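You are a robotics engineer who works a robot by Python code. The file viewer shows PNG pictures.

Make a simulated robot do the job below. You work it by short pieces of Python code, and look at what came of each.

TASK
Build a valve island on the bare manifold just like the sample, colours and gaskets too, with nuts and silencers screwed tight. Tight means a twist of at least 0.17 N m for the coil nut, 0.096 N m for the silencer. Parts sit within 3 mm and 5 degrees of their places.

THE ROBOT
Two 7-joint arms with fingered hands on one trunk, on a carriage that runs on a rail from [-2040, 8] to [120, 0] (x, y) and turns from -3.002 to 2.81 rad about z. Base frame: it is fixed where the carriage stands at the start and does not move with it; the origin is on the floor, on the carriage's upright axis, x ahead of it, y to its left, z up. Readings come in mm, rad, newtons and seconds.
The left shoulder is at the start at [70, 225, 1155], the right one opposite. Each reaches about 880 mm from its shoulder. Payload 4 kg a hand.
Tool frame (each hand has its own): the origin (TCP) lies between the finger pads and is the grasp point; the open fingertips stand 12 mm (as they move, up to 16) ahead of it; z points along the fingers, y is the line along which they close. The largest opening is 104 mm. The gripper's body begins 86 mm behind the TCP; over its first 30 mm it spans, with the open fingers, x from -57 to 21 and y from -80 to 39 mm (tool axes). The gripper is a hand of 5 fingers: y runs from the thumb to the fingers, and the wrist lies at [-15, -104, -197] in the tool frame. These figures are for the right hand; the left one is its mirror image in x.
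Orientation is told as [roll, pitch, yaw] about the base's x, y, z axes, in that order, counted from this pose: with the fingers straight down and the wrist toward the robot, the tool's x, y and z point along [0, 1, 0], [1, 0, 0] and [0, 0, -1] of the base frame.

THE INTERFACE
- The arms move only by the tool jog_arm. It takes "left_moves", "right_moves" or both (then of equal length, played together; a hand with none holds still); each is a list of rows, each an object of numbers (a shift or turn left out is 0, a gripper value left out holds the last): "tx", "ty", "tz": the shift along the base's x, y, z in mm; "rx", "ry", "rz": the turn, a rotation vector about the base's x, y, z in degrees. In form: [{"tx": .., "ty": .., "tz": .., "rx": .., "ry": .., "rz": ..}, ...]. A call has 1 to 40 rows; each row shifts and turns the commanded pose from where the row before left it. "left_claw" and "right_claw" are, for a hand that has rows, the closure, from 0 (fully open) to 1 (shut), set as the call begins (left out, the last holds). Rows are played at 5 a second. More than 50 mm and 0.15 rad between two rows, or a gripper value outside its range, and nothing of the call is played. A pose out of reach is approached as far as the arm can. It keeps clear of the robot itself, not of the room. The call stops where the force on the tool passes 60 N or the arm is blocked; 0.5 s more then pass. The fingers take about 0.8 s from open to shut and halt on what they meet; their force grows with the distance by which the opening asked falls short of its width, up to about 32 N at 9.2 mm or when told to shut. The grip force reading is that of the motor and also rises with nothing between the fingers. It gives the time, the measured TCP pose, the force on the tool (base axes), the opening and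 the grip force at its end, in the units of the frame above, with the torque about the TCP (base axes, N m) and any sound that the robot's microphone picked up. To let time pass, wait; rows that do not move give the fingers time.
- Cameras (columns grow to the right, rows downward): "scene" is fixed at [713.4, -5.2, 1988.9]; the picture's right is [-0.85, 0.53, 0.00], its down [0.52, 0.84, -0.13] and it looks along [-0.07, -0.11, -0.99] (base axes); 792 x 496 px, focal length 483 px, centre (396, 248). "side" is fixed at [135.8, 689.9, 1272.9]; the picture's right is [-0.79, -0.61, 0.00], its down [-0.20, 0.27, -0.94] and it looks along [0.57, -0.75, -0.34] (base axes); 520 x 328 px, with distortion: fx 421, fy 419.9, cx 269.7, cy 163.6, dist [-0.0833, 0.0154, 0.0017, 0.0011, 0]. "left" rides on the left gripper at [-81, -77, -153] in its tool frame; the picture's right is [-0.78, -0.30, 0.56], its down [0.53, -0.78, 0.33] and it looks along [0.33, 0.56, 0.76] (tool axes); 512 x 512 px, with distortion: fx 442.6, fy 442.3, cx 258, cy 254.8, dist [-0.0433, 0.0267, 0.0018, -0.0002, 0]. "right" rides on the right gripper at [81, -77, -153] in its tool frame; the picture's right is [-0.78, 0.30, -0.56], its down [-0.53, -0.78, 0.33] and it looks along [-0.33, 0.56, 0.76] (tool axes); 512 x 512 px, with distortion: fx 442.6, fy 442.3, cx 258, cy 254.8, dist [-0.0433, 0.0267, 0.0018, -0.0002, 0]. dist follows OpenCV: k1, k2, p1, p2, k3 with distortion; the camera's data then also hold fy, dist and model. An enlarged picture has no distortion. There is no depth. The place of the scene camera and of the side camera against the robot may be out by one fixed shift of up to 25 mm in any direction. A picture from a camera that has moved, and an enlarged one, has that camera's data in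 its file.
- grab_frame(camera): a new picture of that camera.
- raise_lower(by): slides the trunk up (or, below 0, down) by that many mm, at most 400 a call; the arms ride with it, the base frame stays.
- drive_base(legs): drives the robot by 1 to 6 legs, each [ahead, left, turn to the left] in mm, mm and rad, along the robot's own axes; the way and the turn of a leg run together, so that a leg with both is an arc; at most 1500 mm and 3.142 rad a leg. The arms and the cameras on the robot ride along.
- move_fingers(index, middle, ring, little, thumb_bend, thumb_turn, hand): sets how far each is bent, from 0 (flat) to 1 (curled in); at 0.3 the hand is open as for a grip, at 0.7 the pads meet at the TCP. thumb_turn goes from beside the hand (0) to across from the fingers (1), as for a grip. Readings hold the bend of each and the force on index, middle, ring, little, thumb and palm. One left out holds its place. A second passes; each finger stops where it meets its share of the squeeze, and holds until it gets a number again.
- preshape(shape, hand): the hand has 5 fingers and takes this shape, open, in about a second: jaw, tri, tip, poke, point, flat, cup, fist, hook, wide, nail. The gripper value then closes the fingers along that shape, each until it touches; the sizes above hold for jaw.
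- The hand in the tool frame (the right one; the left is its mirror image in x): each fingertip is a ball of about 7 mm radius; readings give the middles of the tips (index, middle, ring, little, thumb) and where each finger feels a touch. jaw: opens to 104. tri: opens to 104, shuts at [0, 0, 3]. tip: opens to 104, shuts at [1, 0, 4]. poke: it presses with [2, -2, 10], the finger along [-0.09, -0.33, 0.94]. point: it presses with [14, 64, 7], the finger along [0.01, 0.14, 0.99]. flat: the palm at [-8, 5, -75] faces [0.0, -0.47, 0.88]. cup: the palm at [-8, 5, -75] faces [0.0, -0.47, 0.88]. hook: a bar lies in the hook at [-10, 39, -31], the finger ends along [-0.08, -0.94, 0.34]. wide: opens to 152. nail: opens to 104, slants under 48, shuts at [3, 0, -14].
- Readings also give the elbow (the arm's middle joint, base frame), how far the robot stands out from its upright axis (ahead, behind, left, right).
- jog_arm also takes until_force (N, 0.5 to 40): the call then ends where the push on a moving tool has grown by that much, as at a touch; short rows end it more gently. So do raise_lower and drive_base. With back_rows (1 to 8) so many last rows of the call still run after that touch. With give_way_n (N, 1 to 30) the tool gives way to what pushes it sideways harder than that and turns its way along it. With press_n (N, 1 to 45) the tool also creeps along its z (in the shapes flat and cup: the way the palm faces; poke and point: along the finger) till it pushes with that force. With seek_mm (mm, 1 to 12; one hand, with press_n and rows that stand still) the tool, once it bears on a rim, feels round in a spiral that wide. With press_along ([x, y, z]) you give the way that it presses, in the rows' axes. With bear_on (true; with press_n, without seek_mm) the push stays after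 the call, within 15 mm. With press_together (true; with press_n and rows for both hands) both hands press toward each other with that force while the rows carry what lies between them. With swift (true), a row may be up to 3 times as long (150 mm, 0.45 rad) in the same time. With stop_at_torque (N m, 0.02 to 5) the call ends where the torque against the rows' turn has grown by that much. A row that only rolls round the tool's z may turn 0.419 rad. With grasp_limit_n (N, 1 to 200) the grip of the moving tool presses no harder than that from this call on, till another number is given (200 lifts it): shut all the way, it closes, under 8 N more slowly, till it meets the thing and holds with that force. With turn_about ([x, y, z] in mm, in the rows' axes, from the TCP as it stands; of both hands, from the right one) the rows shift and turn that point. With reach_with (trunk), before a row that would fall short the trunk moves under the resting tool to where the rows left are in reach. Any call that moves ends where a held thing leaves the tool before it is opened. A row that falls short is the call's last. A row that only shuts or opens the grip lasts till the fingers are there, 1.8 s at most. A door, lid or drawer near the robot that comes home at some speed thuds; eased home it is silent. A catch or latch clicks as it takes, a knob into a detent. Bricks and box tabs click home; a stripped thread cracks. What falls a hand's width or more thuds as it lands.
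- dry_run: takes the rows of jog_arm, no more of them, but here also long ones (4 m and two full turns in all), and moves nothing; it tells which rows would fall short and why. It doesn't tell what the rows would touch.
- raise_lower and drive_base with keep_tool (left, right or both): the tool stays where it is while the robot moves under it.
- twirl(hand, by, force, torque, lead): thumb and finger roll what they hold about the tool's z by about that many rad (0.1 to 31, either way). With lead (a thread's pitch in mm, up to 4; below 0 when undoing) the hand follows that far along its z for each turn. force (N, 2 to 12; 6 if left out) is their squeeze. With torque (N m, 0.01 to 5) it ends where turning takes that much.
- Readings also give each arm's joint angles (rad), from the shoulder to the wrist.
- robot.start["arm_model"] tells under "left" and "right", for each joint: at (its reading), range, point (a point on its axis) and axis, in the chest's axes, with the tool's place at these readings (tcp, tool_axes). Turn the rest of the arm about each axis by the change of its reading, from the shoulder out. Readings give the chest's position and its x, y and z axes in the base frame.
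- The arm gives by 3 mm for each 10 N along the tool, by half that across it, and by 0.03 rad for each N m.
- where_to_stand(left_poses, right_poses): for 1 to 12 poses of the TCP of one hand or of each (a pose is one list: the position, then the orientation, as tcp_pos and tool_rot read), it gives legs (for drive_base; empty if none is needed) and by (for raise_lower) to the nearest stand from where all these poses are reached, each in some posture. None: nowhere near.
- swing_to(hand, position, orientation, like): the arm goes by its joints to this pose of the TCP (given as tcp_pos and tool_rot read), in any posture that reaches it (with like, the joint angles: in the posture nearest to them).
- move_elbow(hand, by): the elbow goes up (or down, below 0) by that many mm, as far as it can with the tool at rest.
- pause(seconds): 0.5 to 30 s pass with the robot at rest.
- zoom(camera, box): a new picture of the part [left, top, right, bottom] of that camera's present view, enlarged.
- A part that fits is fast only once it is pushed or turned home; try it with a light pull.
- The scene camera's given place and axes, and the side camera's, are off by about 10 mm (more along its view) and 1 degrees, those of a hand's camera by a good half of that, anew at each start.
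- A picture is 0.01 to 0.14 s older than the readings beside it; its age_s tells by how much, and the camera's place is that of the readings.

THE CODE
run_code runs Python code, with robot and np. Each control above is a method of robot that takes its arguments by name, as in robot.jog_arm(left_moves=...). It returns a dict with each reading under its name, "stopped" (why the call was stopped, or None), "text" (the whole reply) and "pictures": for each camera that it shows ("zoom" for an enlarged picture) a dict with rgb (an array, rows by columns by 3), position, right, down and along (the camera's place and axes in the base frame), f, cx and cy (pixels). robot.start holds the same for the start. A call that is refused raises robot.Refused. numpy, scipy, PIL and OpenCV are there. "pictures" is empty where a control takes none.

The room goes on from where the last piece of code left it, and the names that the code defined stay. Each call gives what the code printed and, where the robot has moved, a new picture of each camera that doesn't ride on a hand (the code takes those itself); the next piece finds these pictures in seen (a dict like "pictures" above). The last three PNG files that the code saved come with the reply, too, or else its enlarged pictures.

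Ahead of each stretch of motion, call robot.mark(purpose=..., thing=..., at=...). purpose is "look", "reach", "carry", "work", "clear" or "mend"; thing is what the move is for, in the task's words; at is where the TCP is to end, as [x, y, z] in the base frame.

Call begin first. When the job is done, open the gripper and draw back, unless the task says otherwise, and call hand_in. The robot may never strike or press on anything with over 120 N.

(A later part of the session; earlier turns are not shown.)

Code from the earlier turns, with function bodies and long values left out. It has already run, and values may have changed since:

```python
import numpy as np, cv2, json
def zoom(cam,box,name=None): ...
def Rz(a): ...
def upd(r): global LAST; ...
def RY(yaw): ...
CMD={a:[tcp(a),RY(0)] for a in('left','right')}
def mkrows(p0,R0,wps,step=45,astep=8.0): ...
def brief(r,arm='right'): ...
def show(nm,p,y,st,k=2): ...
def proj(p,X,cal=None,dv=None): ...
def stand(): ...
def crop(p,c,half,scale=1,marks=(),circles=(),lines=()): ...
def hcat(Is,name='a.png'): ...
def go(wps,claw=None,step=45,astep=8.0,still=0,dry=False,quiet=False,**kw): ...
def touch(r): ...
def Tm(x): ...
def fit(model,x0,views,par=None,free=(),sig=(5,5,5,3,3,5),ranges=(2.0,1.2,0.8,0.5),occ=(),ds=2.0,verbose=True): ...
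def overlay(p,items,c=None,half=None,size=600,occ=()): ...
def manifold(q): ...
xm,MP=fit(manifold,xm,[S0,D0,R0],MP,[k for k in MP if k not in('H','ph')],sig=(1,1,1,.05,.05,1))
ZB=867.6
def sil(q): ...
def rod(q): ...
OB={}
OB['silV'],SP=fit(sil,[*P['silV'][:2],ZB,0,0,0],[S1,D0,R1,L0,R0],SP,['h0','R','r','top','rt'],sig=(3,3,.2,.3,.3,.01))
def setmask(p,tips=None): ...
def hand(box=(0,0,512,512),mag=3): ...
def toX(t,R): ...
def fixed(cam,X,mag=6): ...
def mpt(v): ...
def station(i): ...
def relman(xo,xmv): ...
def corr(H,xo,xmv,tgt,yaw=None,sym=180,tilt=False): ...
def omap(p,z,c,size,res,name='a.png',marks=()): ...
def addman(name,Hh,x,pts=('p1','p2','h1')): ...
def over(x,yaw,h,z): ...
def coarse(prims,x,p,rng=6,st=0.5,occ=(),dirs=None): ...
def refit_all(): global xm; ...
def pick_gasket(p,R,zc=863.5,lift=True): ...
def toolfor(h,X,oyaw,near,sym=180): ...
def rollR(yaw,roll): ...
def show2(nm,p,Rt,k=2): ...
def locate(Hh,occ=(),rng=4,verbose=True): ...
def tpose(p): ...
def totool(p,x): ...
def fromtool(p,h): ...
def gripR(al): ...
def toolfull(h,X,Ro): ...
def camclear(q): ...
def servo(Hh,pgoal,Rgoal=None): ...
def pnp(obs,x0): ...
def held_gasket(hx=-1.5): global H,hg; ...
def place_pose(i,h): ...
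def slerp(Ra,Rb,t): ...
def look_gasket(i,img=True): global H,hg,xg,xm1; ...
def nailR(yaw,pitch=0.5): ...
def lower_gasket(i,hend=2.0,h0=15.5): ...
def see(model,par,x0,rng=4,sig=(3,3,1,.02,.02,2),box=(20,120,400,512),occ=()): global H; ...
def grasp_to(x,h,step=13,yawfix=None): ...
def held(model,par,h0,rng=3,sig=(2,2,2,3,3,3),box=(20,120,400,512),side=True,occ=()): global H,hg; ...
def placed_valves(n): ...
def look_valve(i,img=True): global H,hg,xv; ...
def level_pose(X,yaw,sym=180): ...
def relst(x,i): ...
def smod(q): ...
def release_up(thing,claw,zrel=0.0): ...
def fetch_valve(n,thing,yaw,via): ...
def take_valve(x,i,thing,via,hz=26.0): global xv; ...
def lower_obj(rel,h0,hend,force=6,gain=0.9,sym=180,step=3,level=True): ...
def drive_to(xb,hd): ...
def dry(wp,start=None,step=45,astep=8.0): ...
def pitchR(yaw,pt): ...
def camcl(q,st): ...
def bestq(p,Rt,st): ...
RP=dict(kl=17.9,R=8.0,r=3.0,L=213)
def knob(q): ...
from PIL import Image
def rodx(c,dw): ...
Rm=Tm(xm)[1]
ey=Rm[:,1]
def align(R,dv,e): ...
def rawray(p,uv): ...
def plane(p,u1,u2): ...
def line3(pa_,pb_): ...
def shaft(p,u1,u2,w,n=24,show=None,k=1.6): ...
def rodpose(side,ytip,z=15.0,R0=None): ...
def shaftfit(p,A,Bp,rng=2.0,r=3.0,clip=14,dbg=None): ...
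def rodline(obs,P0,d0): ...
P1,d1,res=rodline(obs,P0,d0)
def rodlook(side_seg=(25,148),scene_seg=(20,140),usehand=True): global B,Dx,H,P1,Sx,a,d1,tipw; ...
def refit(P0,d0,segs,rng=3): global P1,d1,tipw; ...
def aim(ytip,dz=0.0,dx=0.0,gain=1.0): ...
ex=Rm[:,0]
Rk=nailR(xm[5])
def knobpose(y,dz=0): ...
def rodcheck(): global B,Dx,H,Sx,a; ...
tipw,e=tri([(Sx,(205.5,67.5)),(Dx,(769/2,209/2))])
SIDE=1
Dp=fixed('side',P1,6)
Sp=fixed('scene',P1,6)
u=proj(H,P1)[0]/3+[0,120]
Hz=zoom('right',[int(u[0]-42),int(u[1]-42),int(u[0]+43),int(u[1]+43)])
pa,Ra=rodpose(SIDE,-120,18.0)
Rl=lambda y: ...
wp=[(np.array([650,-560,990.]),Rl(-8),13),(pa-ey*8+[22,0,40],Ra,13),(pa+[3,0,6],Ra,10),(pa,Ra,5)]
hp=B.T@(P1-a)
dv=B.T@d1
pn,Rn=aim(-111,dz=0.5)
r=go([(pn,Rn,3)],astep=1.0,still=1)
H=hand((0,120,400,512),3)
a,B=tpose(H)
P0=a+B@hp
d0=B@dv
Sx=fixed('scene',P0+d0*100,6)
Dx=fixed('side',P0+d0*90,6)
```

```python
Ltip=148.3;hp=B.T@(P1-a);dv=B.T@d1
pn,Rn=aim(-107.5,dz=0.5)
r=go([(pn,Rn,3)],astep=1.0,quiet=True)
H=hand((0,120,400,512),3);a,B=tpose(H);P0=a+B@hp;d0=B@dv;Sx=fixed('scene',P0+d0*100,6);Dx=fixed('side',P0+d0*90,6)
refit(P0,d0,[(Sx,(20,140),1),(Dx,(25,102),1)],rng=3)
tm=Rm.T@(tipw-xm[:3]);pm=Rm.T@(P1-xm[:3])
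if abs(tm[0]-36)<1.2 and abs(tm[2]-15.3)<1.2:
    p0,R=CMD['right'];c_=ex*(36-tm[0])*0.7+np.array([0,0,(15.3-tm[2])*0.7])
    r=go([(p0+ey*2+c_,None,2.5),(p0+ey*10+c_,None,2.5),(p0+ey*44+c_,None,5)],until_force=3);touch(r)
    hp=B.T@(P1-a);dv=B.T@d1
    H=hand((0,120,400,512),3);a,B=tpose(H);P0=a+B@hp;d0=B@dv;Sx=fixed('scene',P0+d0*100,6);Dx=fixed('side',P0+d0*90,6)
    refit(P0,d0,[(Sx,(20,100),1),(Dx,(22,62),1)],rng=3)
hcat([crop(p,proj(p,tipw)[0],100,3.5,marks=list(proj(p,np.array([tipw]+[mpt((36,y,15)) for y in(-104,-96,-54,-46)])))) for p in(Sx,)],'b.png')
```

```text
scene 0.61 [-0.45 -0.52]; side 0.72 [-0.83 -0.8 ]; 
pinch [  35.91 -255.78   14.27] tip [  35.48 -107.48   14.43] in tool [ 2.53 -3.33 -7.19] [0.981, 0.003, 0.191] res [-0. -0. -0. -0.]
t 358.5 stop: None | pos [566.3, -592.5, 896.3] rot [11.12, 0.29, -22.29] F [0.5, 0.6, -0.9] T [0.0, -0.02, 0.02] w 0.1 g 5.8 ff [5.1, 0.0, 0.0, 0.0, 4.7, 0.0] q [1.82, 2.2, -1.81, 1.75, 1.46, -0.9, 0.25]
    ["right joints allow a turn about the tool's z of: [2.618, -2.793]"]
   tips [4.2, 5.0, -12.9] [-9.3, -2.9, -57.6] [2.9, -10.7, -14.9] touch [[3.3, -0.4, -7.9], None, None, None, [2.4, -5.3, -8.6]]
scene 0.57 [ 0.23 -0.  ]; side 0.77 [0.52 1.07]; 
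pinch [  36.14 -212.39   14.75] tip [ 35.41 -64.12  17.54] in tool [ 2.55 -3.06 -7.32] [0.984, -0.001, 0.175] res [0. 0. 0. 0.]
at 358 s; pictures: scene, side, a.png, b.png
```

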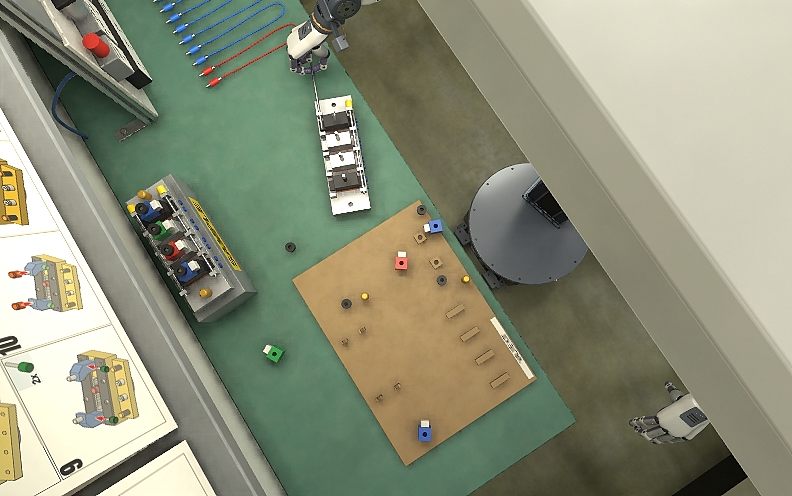

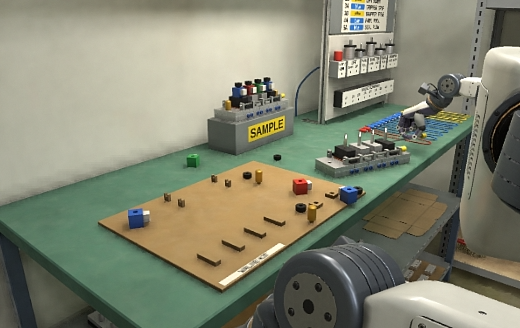

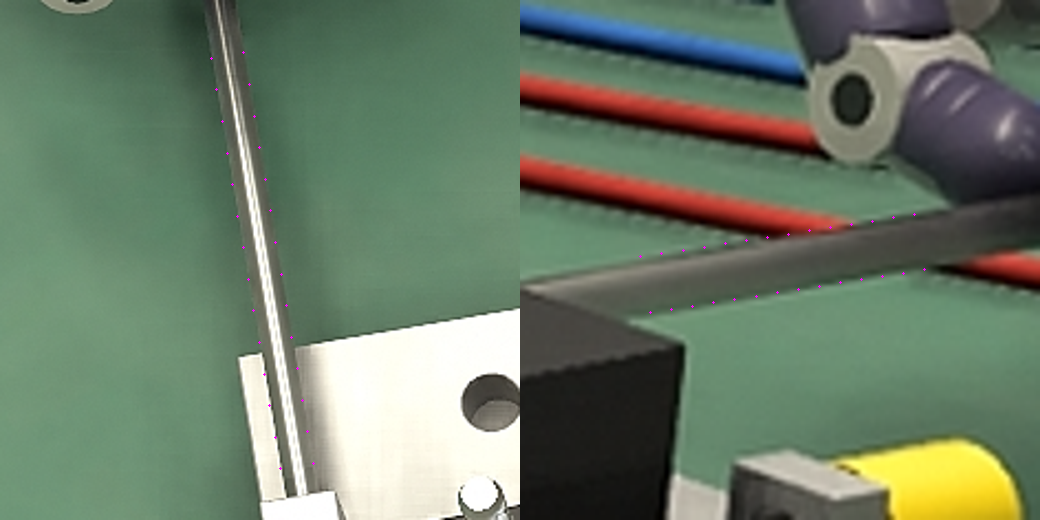

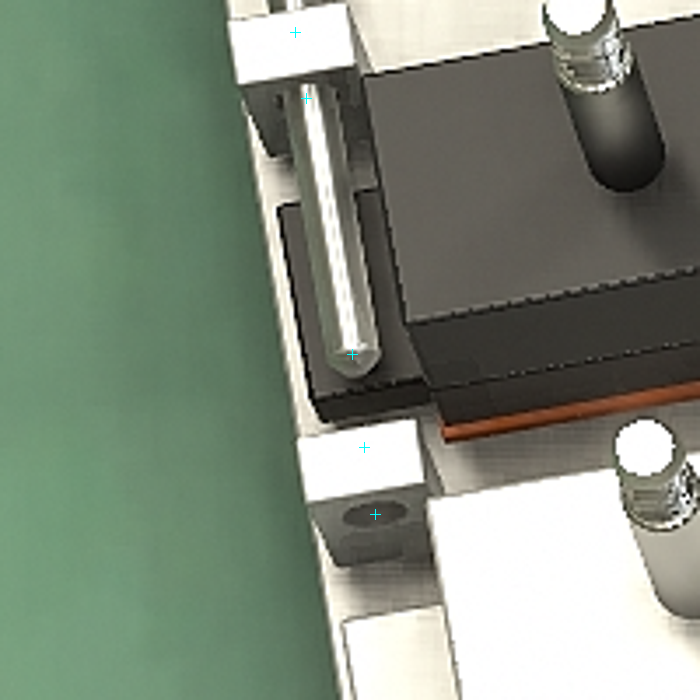

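```python
p0,R=CMD['right'];c_=np.array([0,0,0.5])+ex*0.1
r=go([(p0+ey*6+c_,None,3),(p0+ey*15+c_,None,3),(p0+ey*55+c_,None,5),(p0+ey*65+c_,None,3.4),(p0+ey*87+c_,None,5.5)],until_force=3.5);touch(r)
H=hand((0,120,400,512),3);locate(H);a,B=tpose(H);pm=Rm.T@(a+B@hp-xm[:3]);print(pm)
Sx=fixed('scene',mpt((20,-60,15)),4)
Image.fromarray(Sx['rgb']).resize((1584,992),Image.BICUBIC).save('b.png');crop(H,(600,500),500,1).save('a.png')
```

```text
t 363.1 stop: None | pos [600.6, -512.5, 896.3] rot [11.0, 0.46, -22.35] F [0.2, -0.3, -0.8] T [0.0, -0.03, 0.01] w 0.1 g 5.6 ff [5.1, 0.0, 0.0, 0.0, 5.1, 0.1] q [1.83, 2.13, -1.87, 1.94, 1.24, -0.91, 0.6]
    ["right joints allow a turn about the tool's z of: [2.443, -3.142]"]
   tips [4.2, 5.0, -12.9] [-9.3, -2.9, -57.6] [3.8, -10.9, -14.8] touch [[4.0, 0.3, -8.5], None, None, None, [3.0, -5.6, -8.9]]
view shift [ 0.19 -1.13 -0.58] [-0.19  0.07 -0.05] true tcp [ 599.54 -513.07  895.91] cmd [ 600.31 -515.48  897.31]
[  36.29 -126.11   14.5 ]
at 363 s; pictures: scene, side, b.png, a.png
```

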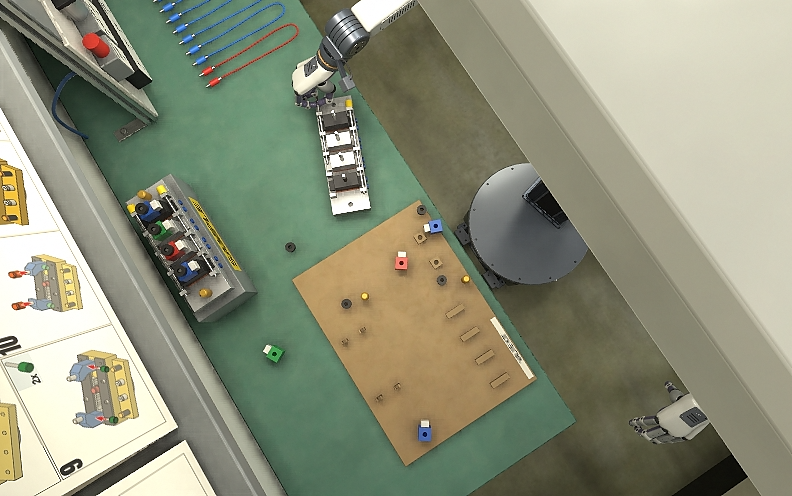

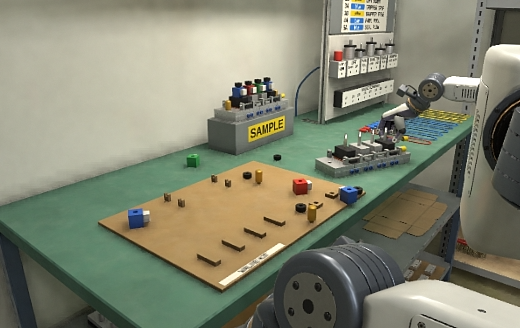

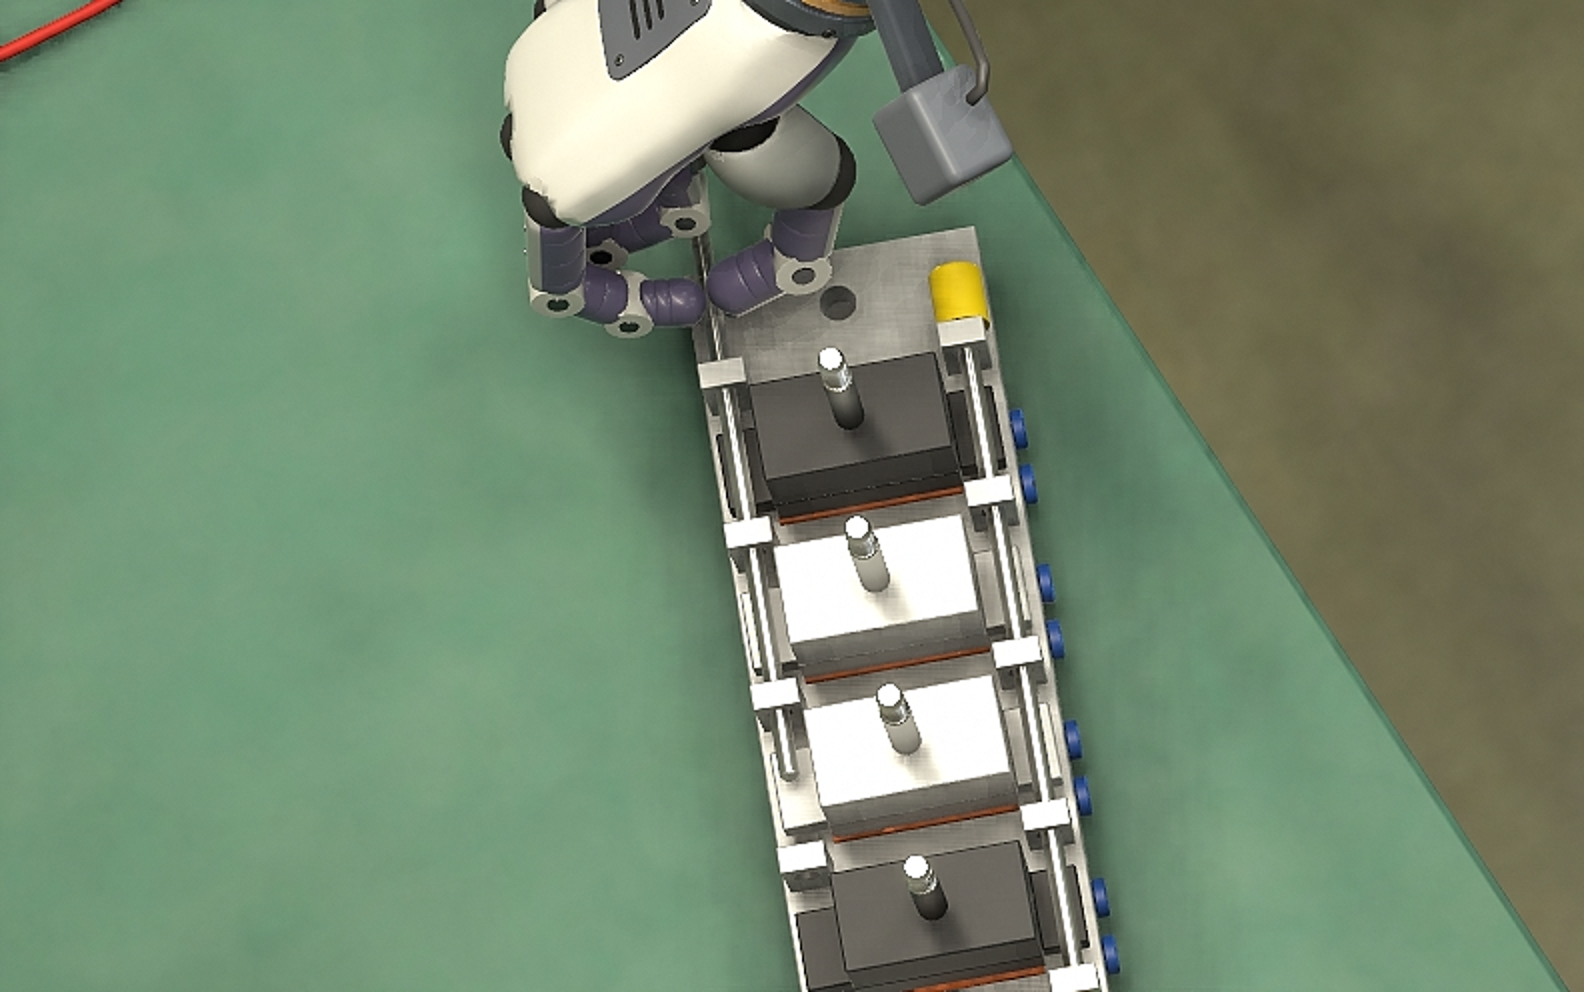

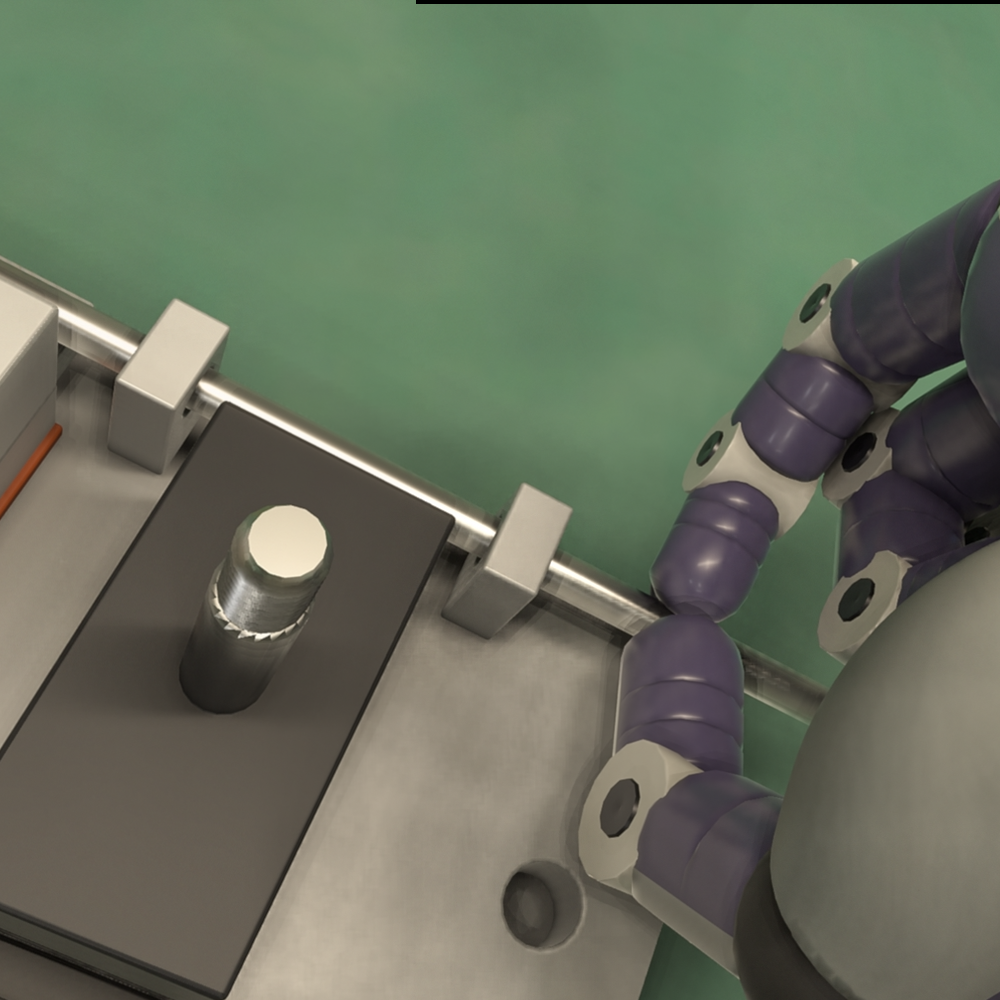

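```python
yk=pm[1]+Ltip-221.6;print(yk)
robot.mark(purpose='reach',thing='tie rod',at=[float(v) for v in knobpose(yk-2)])
r=go([],still=2,claw=0.73,grasp_limit_n=200,quiet=True)
r=go([(knobpose(-152,6.5),Rk,14),(knobpose(yk+12,5),Rk,18),(knobpose(yk-2,-0.3),Rk,8)],astep=4);touch(r)
H=hand((0,120,400,512),3);a,B=tpose(H);Sx=fixed('scene',a,6);Dx=fixed('side',a,6)
xk=np.r_[mpt((36,yk,14.8)),0,0,xm[5]]
x2,_=fit(knob,coarse(knob(RP),xk,H,4),[H],RP,sig=(2,2,.3,.3,.1,.2));print(totool(H,x2)[0],relman(x2,xm))
hcat([overlay(H,[(knob(RP),x2)],half=200),overlay(Sx,[(knob(RP),x2)],half=80)],'a.png')
```

```text
-199.41168334239165
t 366.4 stop: None | pos [567.8, -580.4, 889.7] rot [5.1, 0.74, -22.35] F [-0.7, 0.0, 0.6] T [-0.01, 0.01, 0.04] w 27.5 g 0.0 ff [0.0, 0.1, 0.1, 0.1, 0.1, 0.1] q [1.79, 2.19, -1.82, 1.83, 1.29, -0.91, 0.38]
    ["right joints allow a turn about the tool's z of: [2.793, -2.967]"]
   tips [3.5, 20.6, -13.0] [-8.6, -3.1, -48.4] [2.8, -22.1, -15.1] touch None
fit [ 568.17 -576.73  903.26   -0.12   -0.    -22.65] sd [0.17 0.3  0.5  0.31 0.1  0.2 ] n [63] inl 0.65 {}
[  4.32  -1.32 -14.81] [  35.1  -198.05   14.29   -0.11    0.06   -0.03]
at 366 s; pictures: scene, side, a.png
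```

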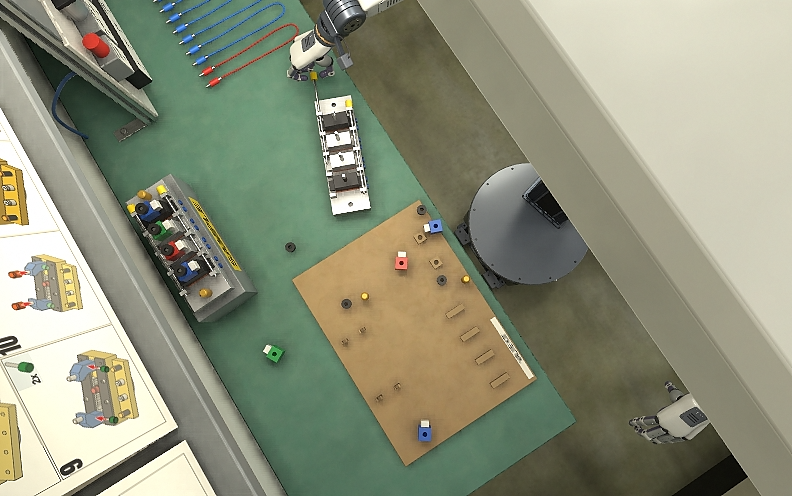

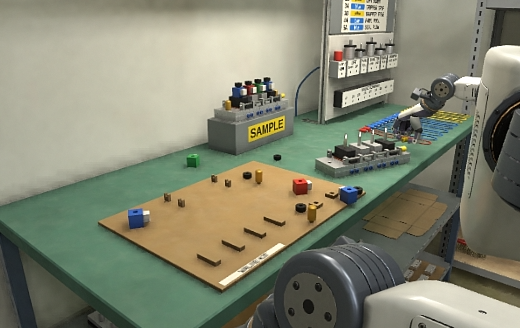

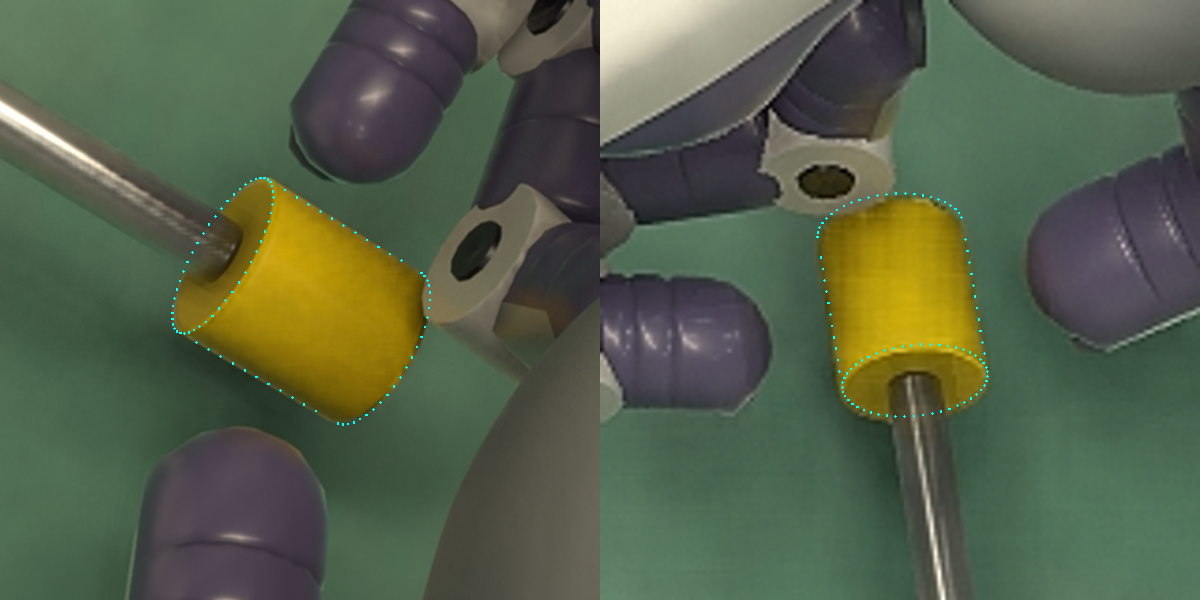

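```python
robot.mark(purpose='work',thing='tie rod',at=[float(v) for v in knobpose(-114)])
p0,R=CMD['right']
r=go([(p0+[0,0,0.5],None)],still=3,claw=1.0,grasp_limit_n=9,quiet=True);touch(r)
p0,R=CMD['right']
r=go([(p0+ey*18,None,6),(p0+ey*29,None,3.7),(p0+ey*68,None,5.6),(p0+ey*78,None,3.4),(p0+ey*92,None,2)],until_force=5);touch(r)
rodcheck()
x2,_=fit(knob,np.r_[mpt((36,-113,14.8)),0,0,xm[5]],[H,Sx],RP,sig=(1,2,.3,.3,.1,.2),occ=[(manifold(MP),xm)]);print(relman(x2,xm))
xs,_=fit(manifold,xm,[Sx],MP,sig=(3,3,.1,.1,.1,.5));print(xs-xm)
```

```text
tips [3.6, 11.3, -12.5] [-7.9, -1.9, -57.5] [2.9, -14.3, -15.0] touch [[3.0, 6.0, -13.2], None, None, None, [3.2, -9.2, -15.7]]
t 373.9 stop: stopped in row 23 (right hand): the force on the tool changed by as much as was asked; the commanded pose now lies on the row's line, as far along as the tool got | pos [601.1, -500.7, 889.4] rot [5.1, 0.74, -22.52] F [1.7, -2.6, 1.3] T [0.05, 0.02, -0.06] w 8.7 g 8.5 ff [10.7, 0.0, 0.1, 0.0, 8.3, 0.0] q [1.78, 2.08, -1.86, 2.01, 1.1, -0.96, 0.73]
    ["right joints allow a turn about the tool's z of: [2.443, -3.316]", "stopped in row 23 (right hand): the force on the tool changed by as much as was asked; the commanded pose now lies on the row's line, as far along as the tool got"]
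   tips [4.4, 10.9, -13.5] [-8.9, -1.3, -58.1] [1.9, -13.9, -14.7] touch [[3.6, 7.2, -13.2], None, None, None, [2.1, -9.4, -15.4]]
view shift [0.42 0.12 0.74] [-0.25  0.15  0.01] true tcp [ 601.22 -500.48  889.52] cmd [ 601.1 -500.7  889.4]
pinch [  35.47 -113.35   14.75]
fit [ 601.04 -497.52  903.71   -0.05    0.    -22.55] sd [0.12 0.21 0.29 0.32 0.1  0.26] n [24, 41] inl 0.86 {}
[  34.98 -112.29   14.74   -0.05    0.06    0.07]
fit [ 611.92 -380.48  888.94   -0.03   -0.04  -22.59] sd [0.04 0.07 0.1  0.08 0.1  0.03] n [1121] inl 0.83 {}
[-0.02 -0.06  0.01 -0.02  0.02  0.03]
at 374 s; pictures: scene, side, a.png, b.png, c.png
```

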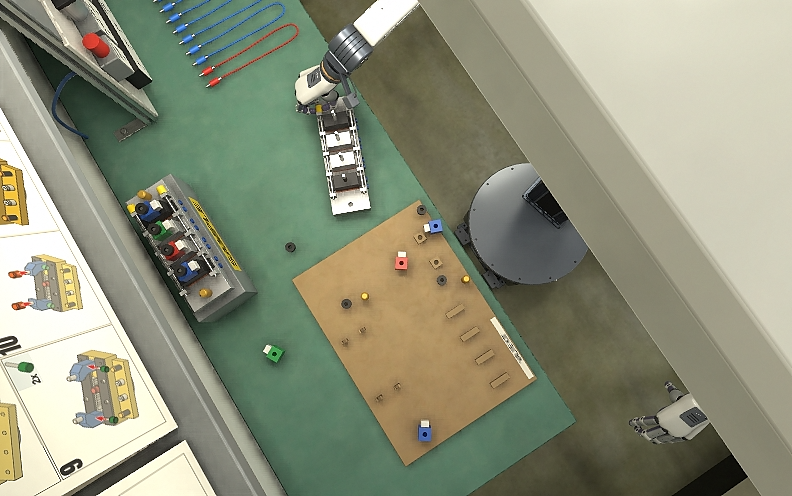

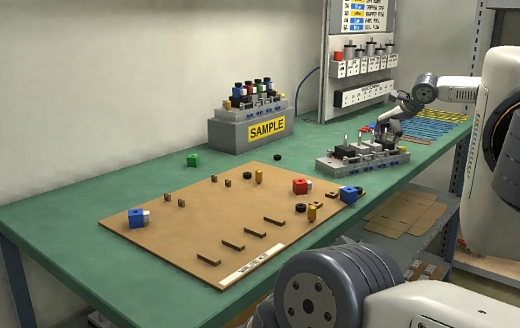

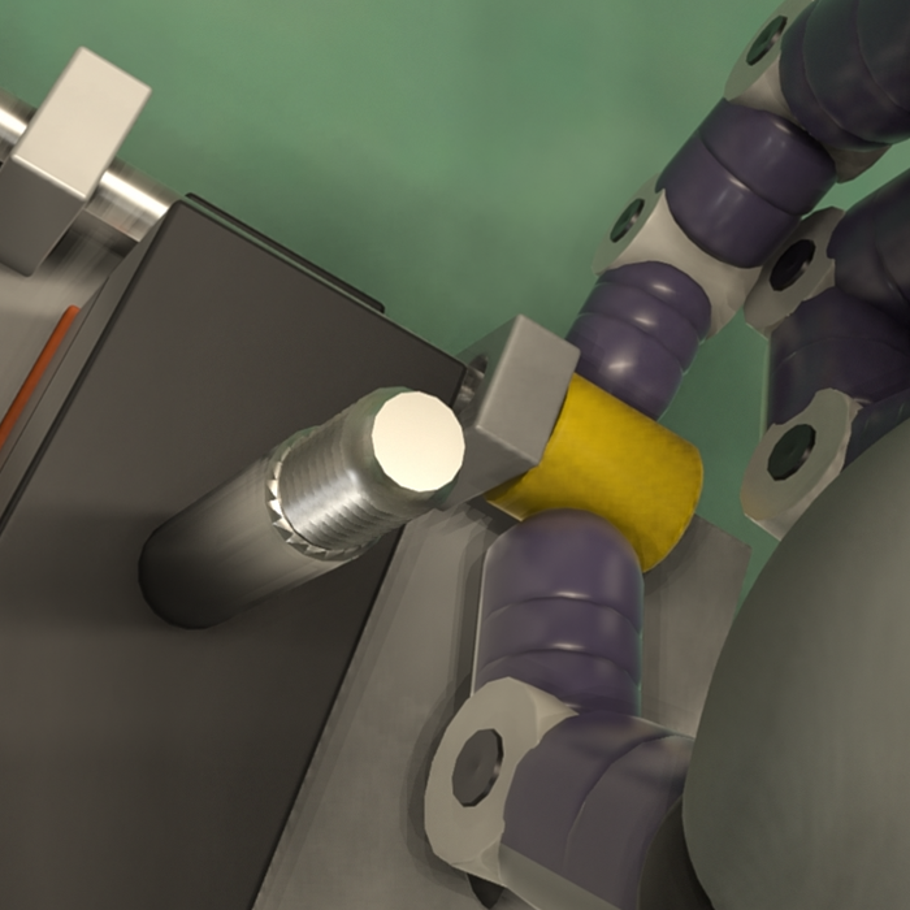

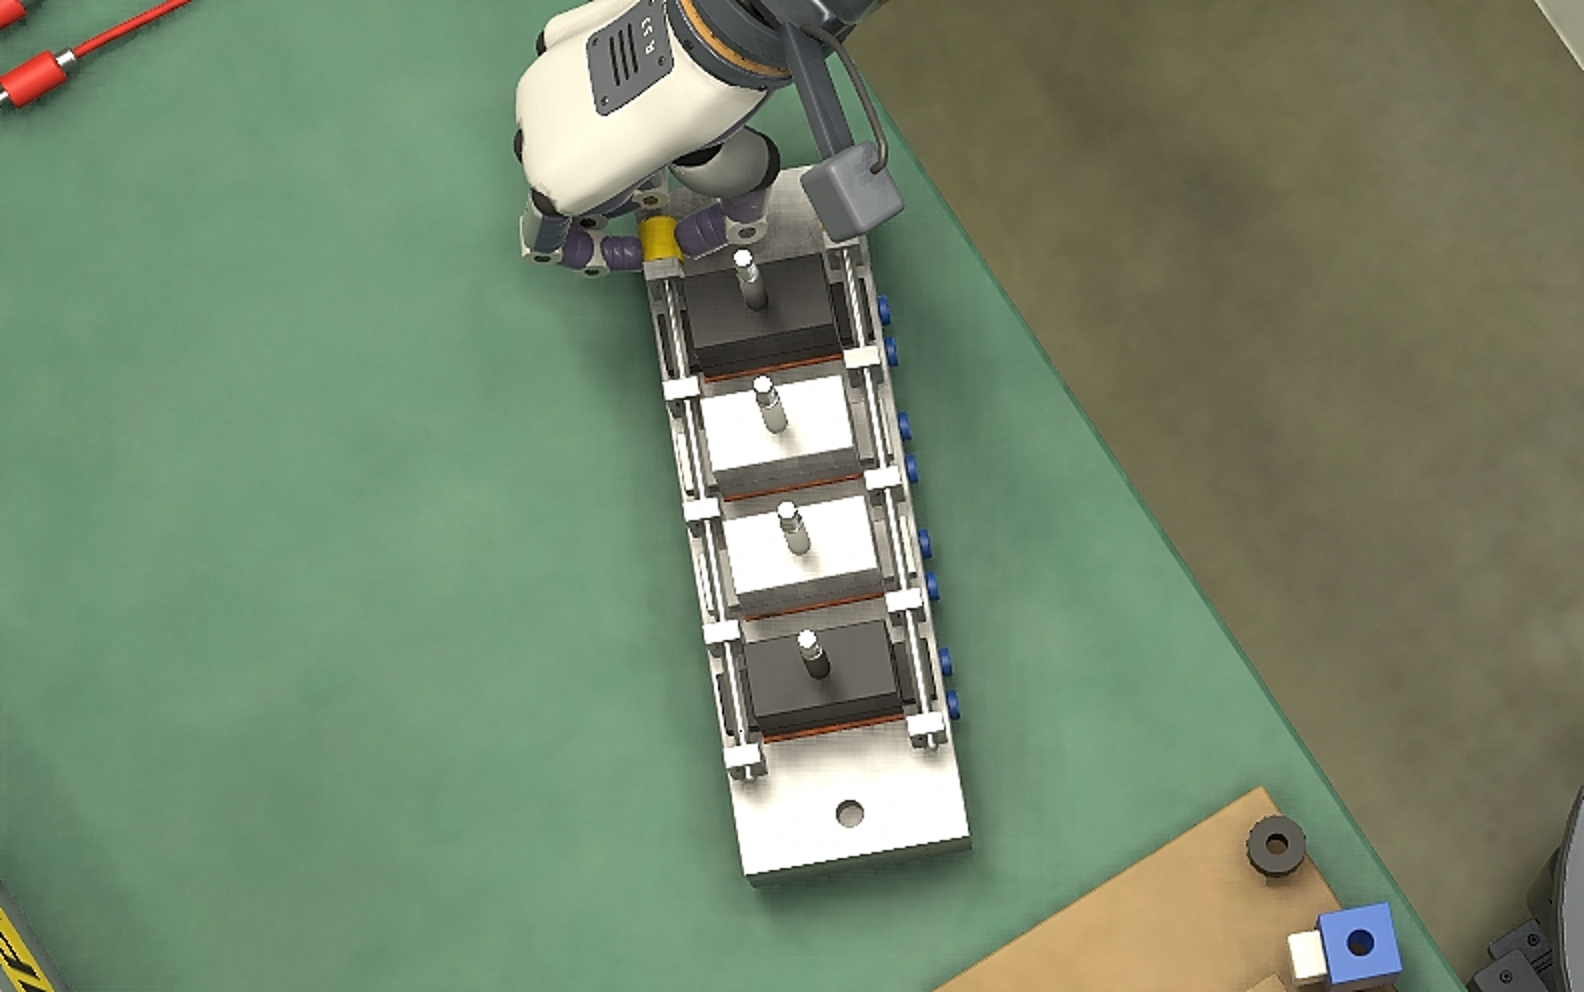

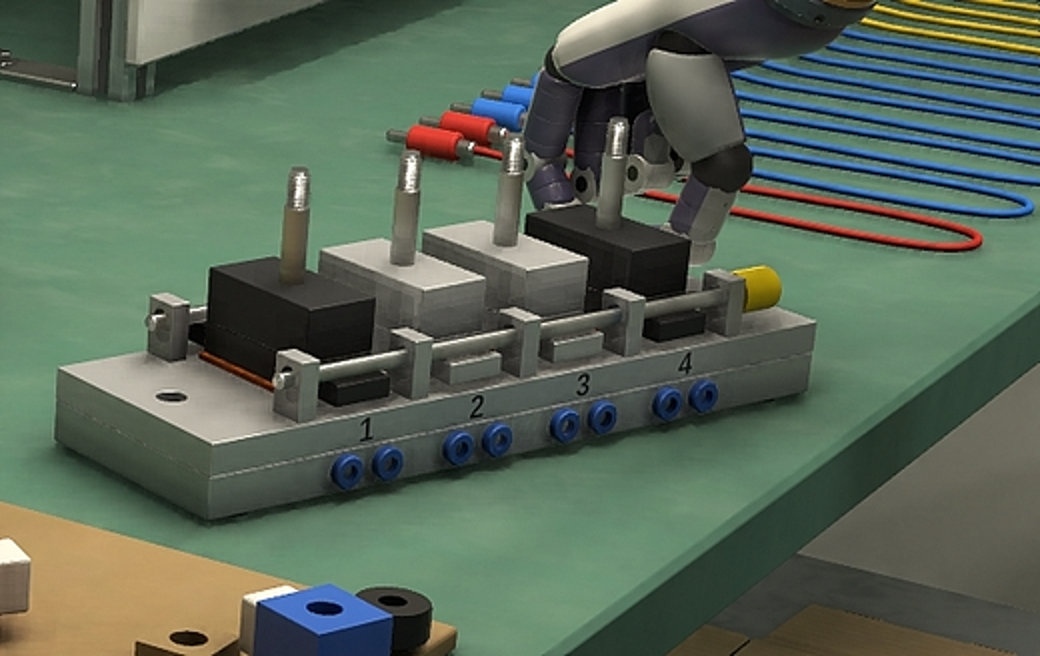

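```python
st=stand();print(st)
for y in(-20,0,30): show('silV',np.r_[OB['silV'][:2],896],y,st,1)
for y in(0,-20,-45,-70): show('hole4',mpt((0,-125,24)),y,st,1)
for y in(60,100,130,160): show('silE',np.r_[OB['silE'][:2],896],y,st,1)
for y in(175,160,130,100): show('hole1',mpt((0,125,24)),y,st,1)
for y in(-22.6,-112.6,157.4,67.4):
    for i in(0,2,3): show('st%d'%(i+1),mpt((0,(1.5-i)*50,62)),y,st,1)
for k,ys in(('red',(53.6,-36.4,143.6)),('b1',(157.7,-22.3,67.7)),('b2',(55.8,-34.2)),('green',(28.3,-61.7))):
    for y in ys: show(k,OB[k][:3]+[0,0,25],y,st,1)
```

```text
(np.float64(120.2), np.float64(0.2489561353609741), np.float64(1144.4))
 silV  -20   0.57 [ 1.78  0.7  -1.99  1.83  1.   -1.39  1.85] [ 553. -334. 1192.]
 silV    0   0.63 [ 1.59  0.85 -1.76  1.89  0.88 -1.27  1.44] [ 535. -376. 1147.]
 silV   30   0.66 [ 1.53  0.96 -1.67  1.85  1.07 -0.94  0.78] [ 513. -409. 1134.]
hole4    0   0.39 [ 1.3   2.18 -1.56  2.04  1.51 -0.67  0.17] [ 150. -525. 1193.]
hole4  -20   0.37 [ 0.97  2.18 -1.4   2.15  1.11 -0.64  0.95] [ 174. -518. 1247.]
hole4  -45   0.30 [ 0.32  2.25 -1.02  2.21  0.88 -0.68  1.86] [ 260. -480. 1339.]
hole4  -70   0.33 [ 0.28  2.14 -0.84  2.19  1.07 -1.09  2.11] [ 283. -494. 1313.]
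 silE   60   0.14 [ 0.91  0.8  -1.06  2.37  0.9  -1.35  0.59] [ 497. -376. 1000.]
 silE  100   0.36 [ 0.86  0.76 -0.9   2.15  1.42 -1.32 -0.33] [ 495. -366.  985.]
 silE  130   0.56 [ 1.66  0.76 -1.83  1.96  2.12 -0.97 -1.06] [ 549. -350. 1161.]
 silE  160   0.63 [ 1.62  0.61 -1.79  1.79  2.23 -1.29 -1.53] [ 569. -301. 1155.]
hole1  175   0.26 [ 1.96  0.95 -2.29  1.42  2.26 -1.75 -2.5 ] [ 502. -412. 1212.]
hole1  160   0.27 [ 1.98  1.   -2.3   1.41  2.34 -1.67 -2.32] [ 491. -425. 1209.]
hole1  130   0.49 [ 1.86  1.19 -2.07  1.48  2.33 -1.52 -1.86] [ 454. -467. 1176.]
hole1  100   0.67 [ 1.54  1.39 -1.64  1.64  2.19 -1.3  -1.36] [ 404. -501. 1141.]
  st1  -22   0.21 [-0.15  2.33 -0.28  2.3   1.03 -0.73  1.87] [ 357. -429. 1370.]
  st3  -22   0.23 [ 0.31  2.25 -0.78  2.28  1.03 -0.65  1.52] [ 264. -478. 1341.]
  st4  -22   0.28 [ 0.54  2.25 -1.    2.24  1.1  -0.6   1.28] [ 220. -490. 1323.]
  st1 -112   0.12 [ 2.21  1.04 -2.38  1.87  1.64 -1.89  2.88] [ 465. -440. 1242.]
  st3 -112   0.30 [-0.38  2.14  0.02  1.97  1.66 -1.6   2.7 ] [ 398. -456. 1309.]
  st4 -112   0.39 [-0.16  2.08 -0.21  1.99  1.57 -1.6   2.61] [ 360. -480. 1300.]
  st1  157   0.18 [ 2.01  1.17 -2.16  1.46  2.25 -1.83 -2.25] [ 453. -465. 1196.]
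  st3  157   0.07 [ 2.28  1.37 -2.41  1.48  2.14 -1.94 -2.4 ] [ 395. -503. 1186.]
  st4  157   0.28 [-0.38  2.04 -0.13  1.45  2.39 -1.72 -2.72] [ 391. -478. 1276.]
  st1   67   0.66 [ 1.23  1.67 -1.25  1.86  2.07 -1.09 -0.85] [ 317. -533. 1155.]
  st3   67   0.73 [ 1.69  1.84 -1.64  1.76  2.11 -1.28 -1.08] [ 258. -541. 1135.]
  st4   67   0.63 [ 1.74  1.9  -1.67  1.68  2.12 -1.38 -1.19] [ 237. -541. 1127.]
  red   53   0.35 [ 1.93  1.14 -2.18  2.16  1.25 -0.65  0.47] [ 465. -456. 1189.]
  red  -36   0.35 [ 1.92  0.65 -2.15  2.16  1.14 -1.58  2.41] [ 551. -321. 1229.]
  red  143   0.59 [ 1.63  0.86 -1.82  1.58  2.27 -1.39 -1.67] [ 534. -379. 1154.]
   b1  157   0.51 [ 1.57  1.04 -1.74  2.01  2.15 -1.42 -1.63] [ 497. -428. 1141.]
b1 -22.3 none
   b1   67   0.05 [ 1.72  1.45 -1.96  2.46  1.31 -0.76  0.14] [ 385. -511. 1146.]
   b2   55   0.38 [ 1.51 -0.03 -1.65  0.73  1.55 -0.83  0.05] [ 565.  -89. 1121.]
b2 -34.2 none
green 28.3 none
green -61.7 none
at 374 s; pictures: none, as the robot has not moved
```

```python
p0,R=CMD['right']
robot.mark(purpose='clear',thing='tie rod',at=[float(v) for v in p0+[0,0,95]])
r=go([],still=2,claw=0.76,grasp_limit_n=200,quiet=True)
hsil=np.array([1.0,-1.0,3.5]);GZ=24.0   # pinch point in the tool, and its height over the silencer's foot
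sv=OB['silV'][:3].copy();sv[2]=ZB
ps=sv+[0,0,GZ]-RY(-5)@hsil
r=go([(p0-ey*3+[0,0,30],None,15),(p0-ey*4+[8,0,98],RY(-20),35)],quiet=True)
robot.mark(purpose='reach',thing='silencer',at=[float(v) for v in ps])
r=go([(np.array([700,-250,990.]),RY(-12)),(ps+[0,0,62],RY(-5))],quiet=True)
r=upd(robot.preshape(shape='tip',hand='right'))
r=go([(ps+[0,0,26],None,9)],claw=0.69,still=1);touch(r)
x=see(sil,SP,np.r_[sv,0,0,0],rng=4,sig=(3,3,.3,.02,.02,.02))
overlay(H,[(sil(SP),x)],half=220,size=800).save('a.png')
```

```text
t 382.7 stop: None | pos [746.9, -63.1, 922.3] rot [-0.11, 0.17, -4.98] F [-1.0, -0.2, 0.0] T [-0.03, 0.0, 0.01] w 35.3 g 9.3 ff [0.0, 0.0, 0.1, 0.0, 0.0, 0.0] q [1.6, 0.83, -1.67, 1.88, 0.92, -1.39, 1.47]
    ["right joints allow a turn about the tool's z of: [1.92, -3.84]"]
   tips [1.0, 16.8, 2.7] [-8.0, -3.1, -47.0] [-0.4, -25.2, 2.8] touch None
seen [747.88 -64.88 866.01  -0.    -0.    -0.  ] vs [ 0.97 -0.91 -1.59 -0.   -0.   -0.  ] in tool [-1.22  1.37 55.98]
at 383 s; pictures: scene, side, a.png
```

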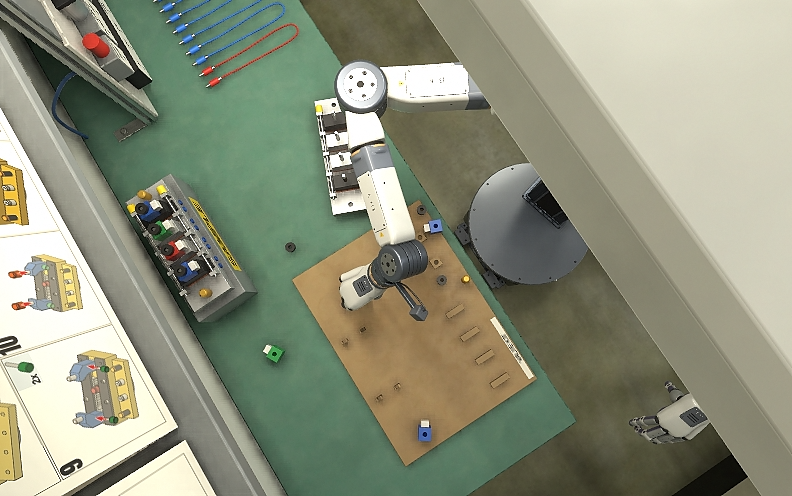

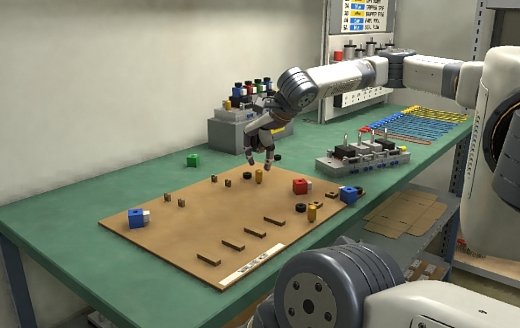

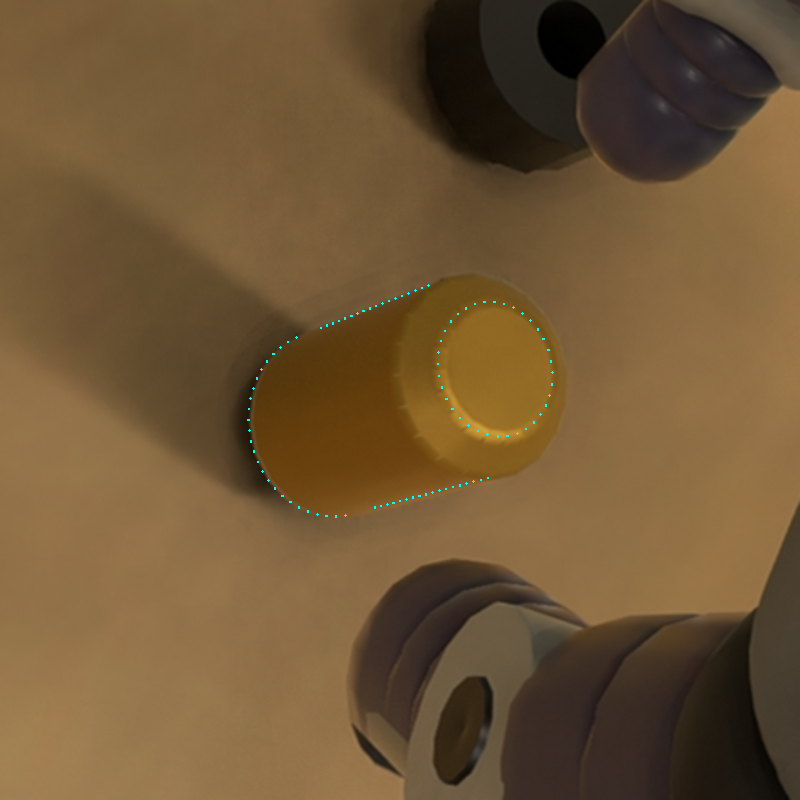

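```python
x=see(sil,SP,np.r_[sv,0,0,0],rng=2,sig=(3,3,.03,.02,.02,.02))
r=grasp_to(x,hsil+[0,-0.5,GZ],step=10);brief(r);touch(r)
x=see(sil,SP,np.r_[sv,0,0,0],rng=3,sig=(3,3,.03,.02,.02,.02))
overlay(H,[(sil(SP),x)],half=220,size=800).save('a.png')
```

```text
seen [747.36 -64.26 867.6   -0.    -0.     0.  ] vs [ 0.45 -0.3  -0.   -0.   -0.    0.  ] in tool [-0.65  0.79 54.4 ]
t 384.1 stop: None | pos [750.9, -65.6, 894.7] rot [-0.11, 0.17, -4.98] F [-0.5, 1.1, 0.2] T [0.0, 0.01, -0.01] w 33.8 g 0.1 ff [0.0, 0.0, 0.0, 0.0, 0.0, 0.0] q [1.56, 0.83, -1.71, 1.86, 0.87, -1.34, 1.5]
   tips [0.5, 22.7, 3.6] [-8.4, -3.3, -47.3] [-0.1, -24.3, 3.6] touch None
seen [746.78 -64.52 867.6    0.    -0.     0.  ] vs [-0.13 -0.56  0.    0.   -0.    0.  ] in tool [ 0.77 -3.22 27.22]
at 384 s; pictures: scene, side, a.png
```

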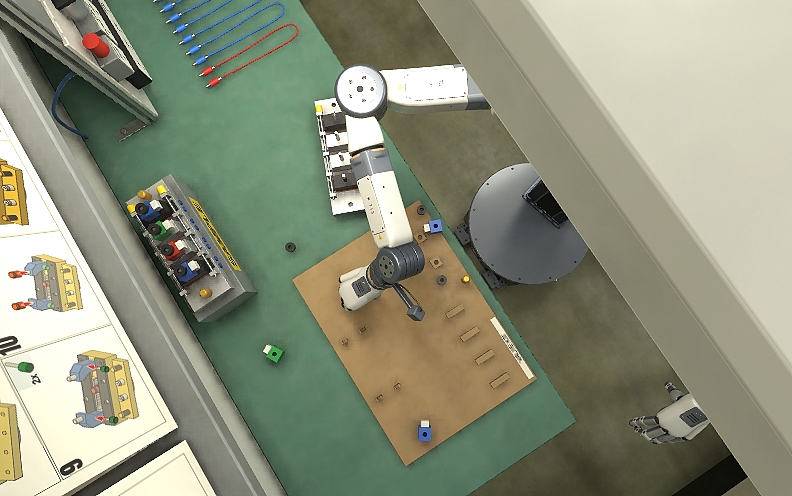

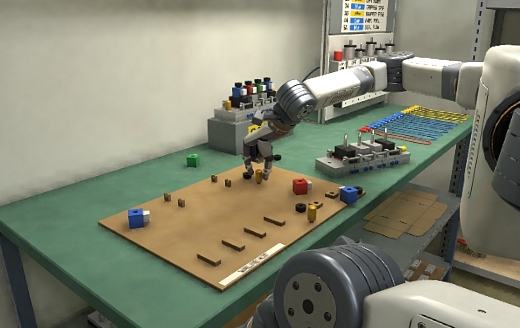

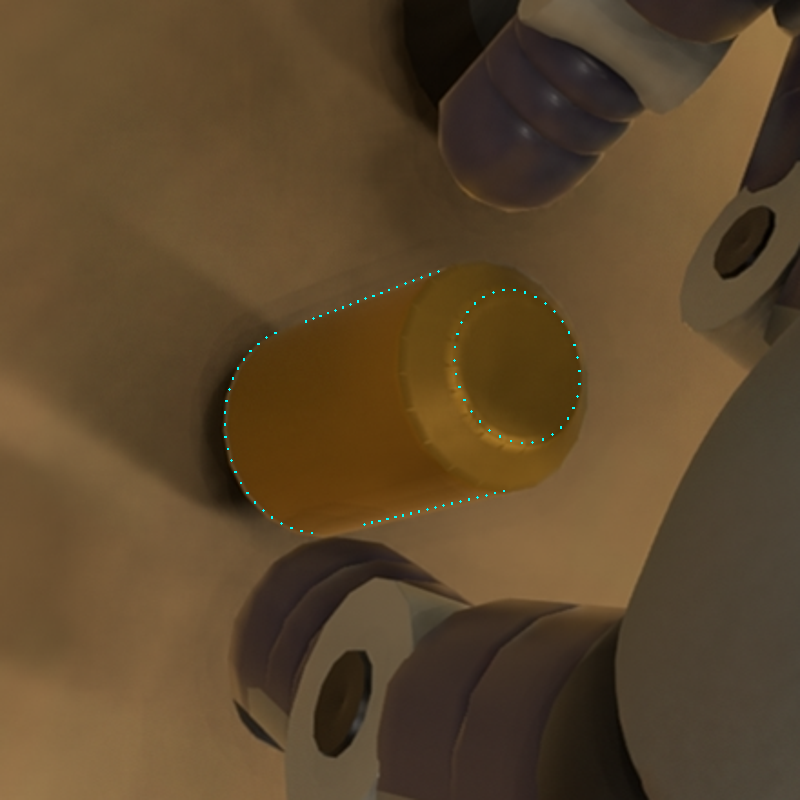

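```python
p0,R=CMD['right']
r=go([(p0+R@[0.3,-2.6,0],None)],quiet=True)
r=go([],still=4,claw=1.0,grasp_limit_n=7.5);touch(r)
x=see(sil,SP,np.r_[sv,0,0,0],rng=3,sig=(3,3,.03,3,3,.02));I0=overlay(H,[(sil(SP),x)],half=220,size=700)
hg=totool(H,x)
robot.mark(purpose='carry',thing='silencer',at=[float(v) for v in mpt((0,-125,26))])
p0,R=CMD['right']
r=go([(p0+[0,0,12],None,6),(p0+[-3,-15,60],None,24)],quiet=True);touch(r)
H=hand((20,120,400,512),3);x=fromtool(H,hg);Dx=fixed('side',x[:3],6)
x,_=fit(sil,x,[H,Dx],SP,sig=(2,2,2,3,3,.02));hg=totool(H,x);print(hg[0],hg[1][:,2])
hcat([I0,overlay(H,[(sil(SP),x)],half=220,size=700),overlay(Dx,[(sil(SP),x)],half=70,size=700)],'a.png')
```

```text
t 387.0 stop: None | pos [747.1, -65.3, 895.3] rot [0.0, 0.4, -4.81] F [-0.2, 0.3, 0.5] T [0.04, -0.02, -0.01] w 13.7 g 8.1 ff [6.6, 0.0, 0.0, 0.1, 6.6, 0.0] q [1.56, 0.83, -1.71, 1.87, 0.87, -1.35, 1.5]
    ["right joints allow a turn about the tool's z of: [1.92, -3.84]"]
   tips [1.3, 13.3, 3.8] [-7.1, -3.6, -57.2] [-1.2, -13.7, 3.2] touch [[0.4, 9.3, 4.4], None, None, None, [0.5, -9.3, 2.9]]
seen [745.1  -64.26 867.6    0.84   2.14  -0.  ] vs [-1.81 -0.3  -0.    0.84  2.14 -0.  ] in tool [ 1.18 -1.16 26.5 ]
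   tips [1.3, 13.3, 3.8] [-8.0, -2.7, -58.8] [-1.2, -13.7, 3.2] touch [[1.4, 8.7, 3.4], None, None, None, [0.5, -9.0, 2.5]]
fit [742.76 -79.51 930.31   0.28   2.14  -0.06] sd [0.17 0.14 0.27 0.33 0.36 0.02] n [38, 40] inl 0.67 {}
[ 1.18 -1.16 26.04] [-0.    0.03 -1.  ]
at 388 s; pictures: scene, side
```

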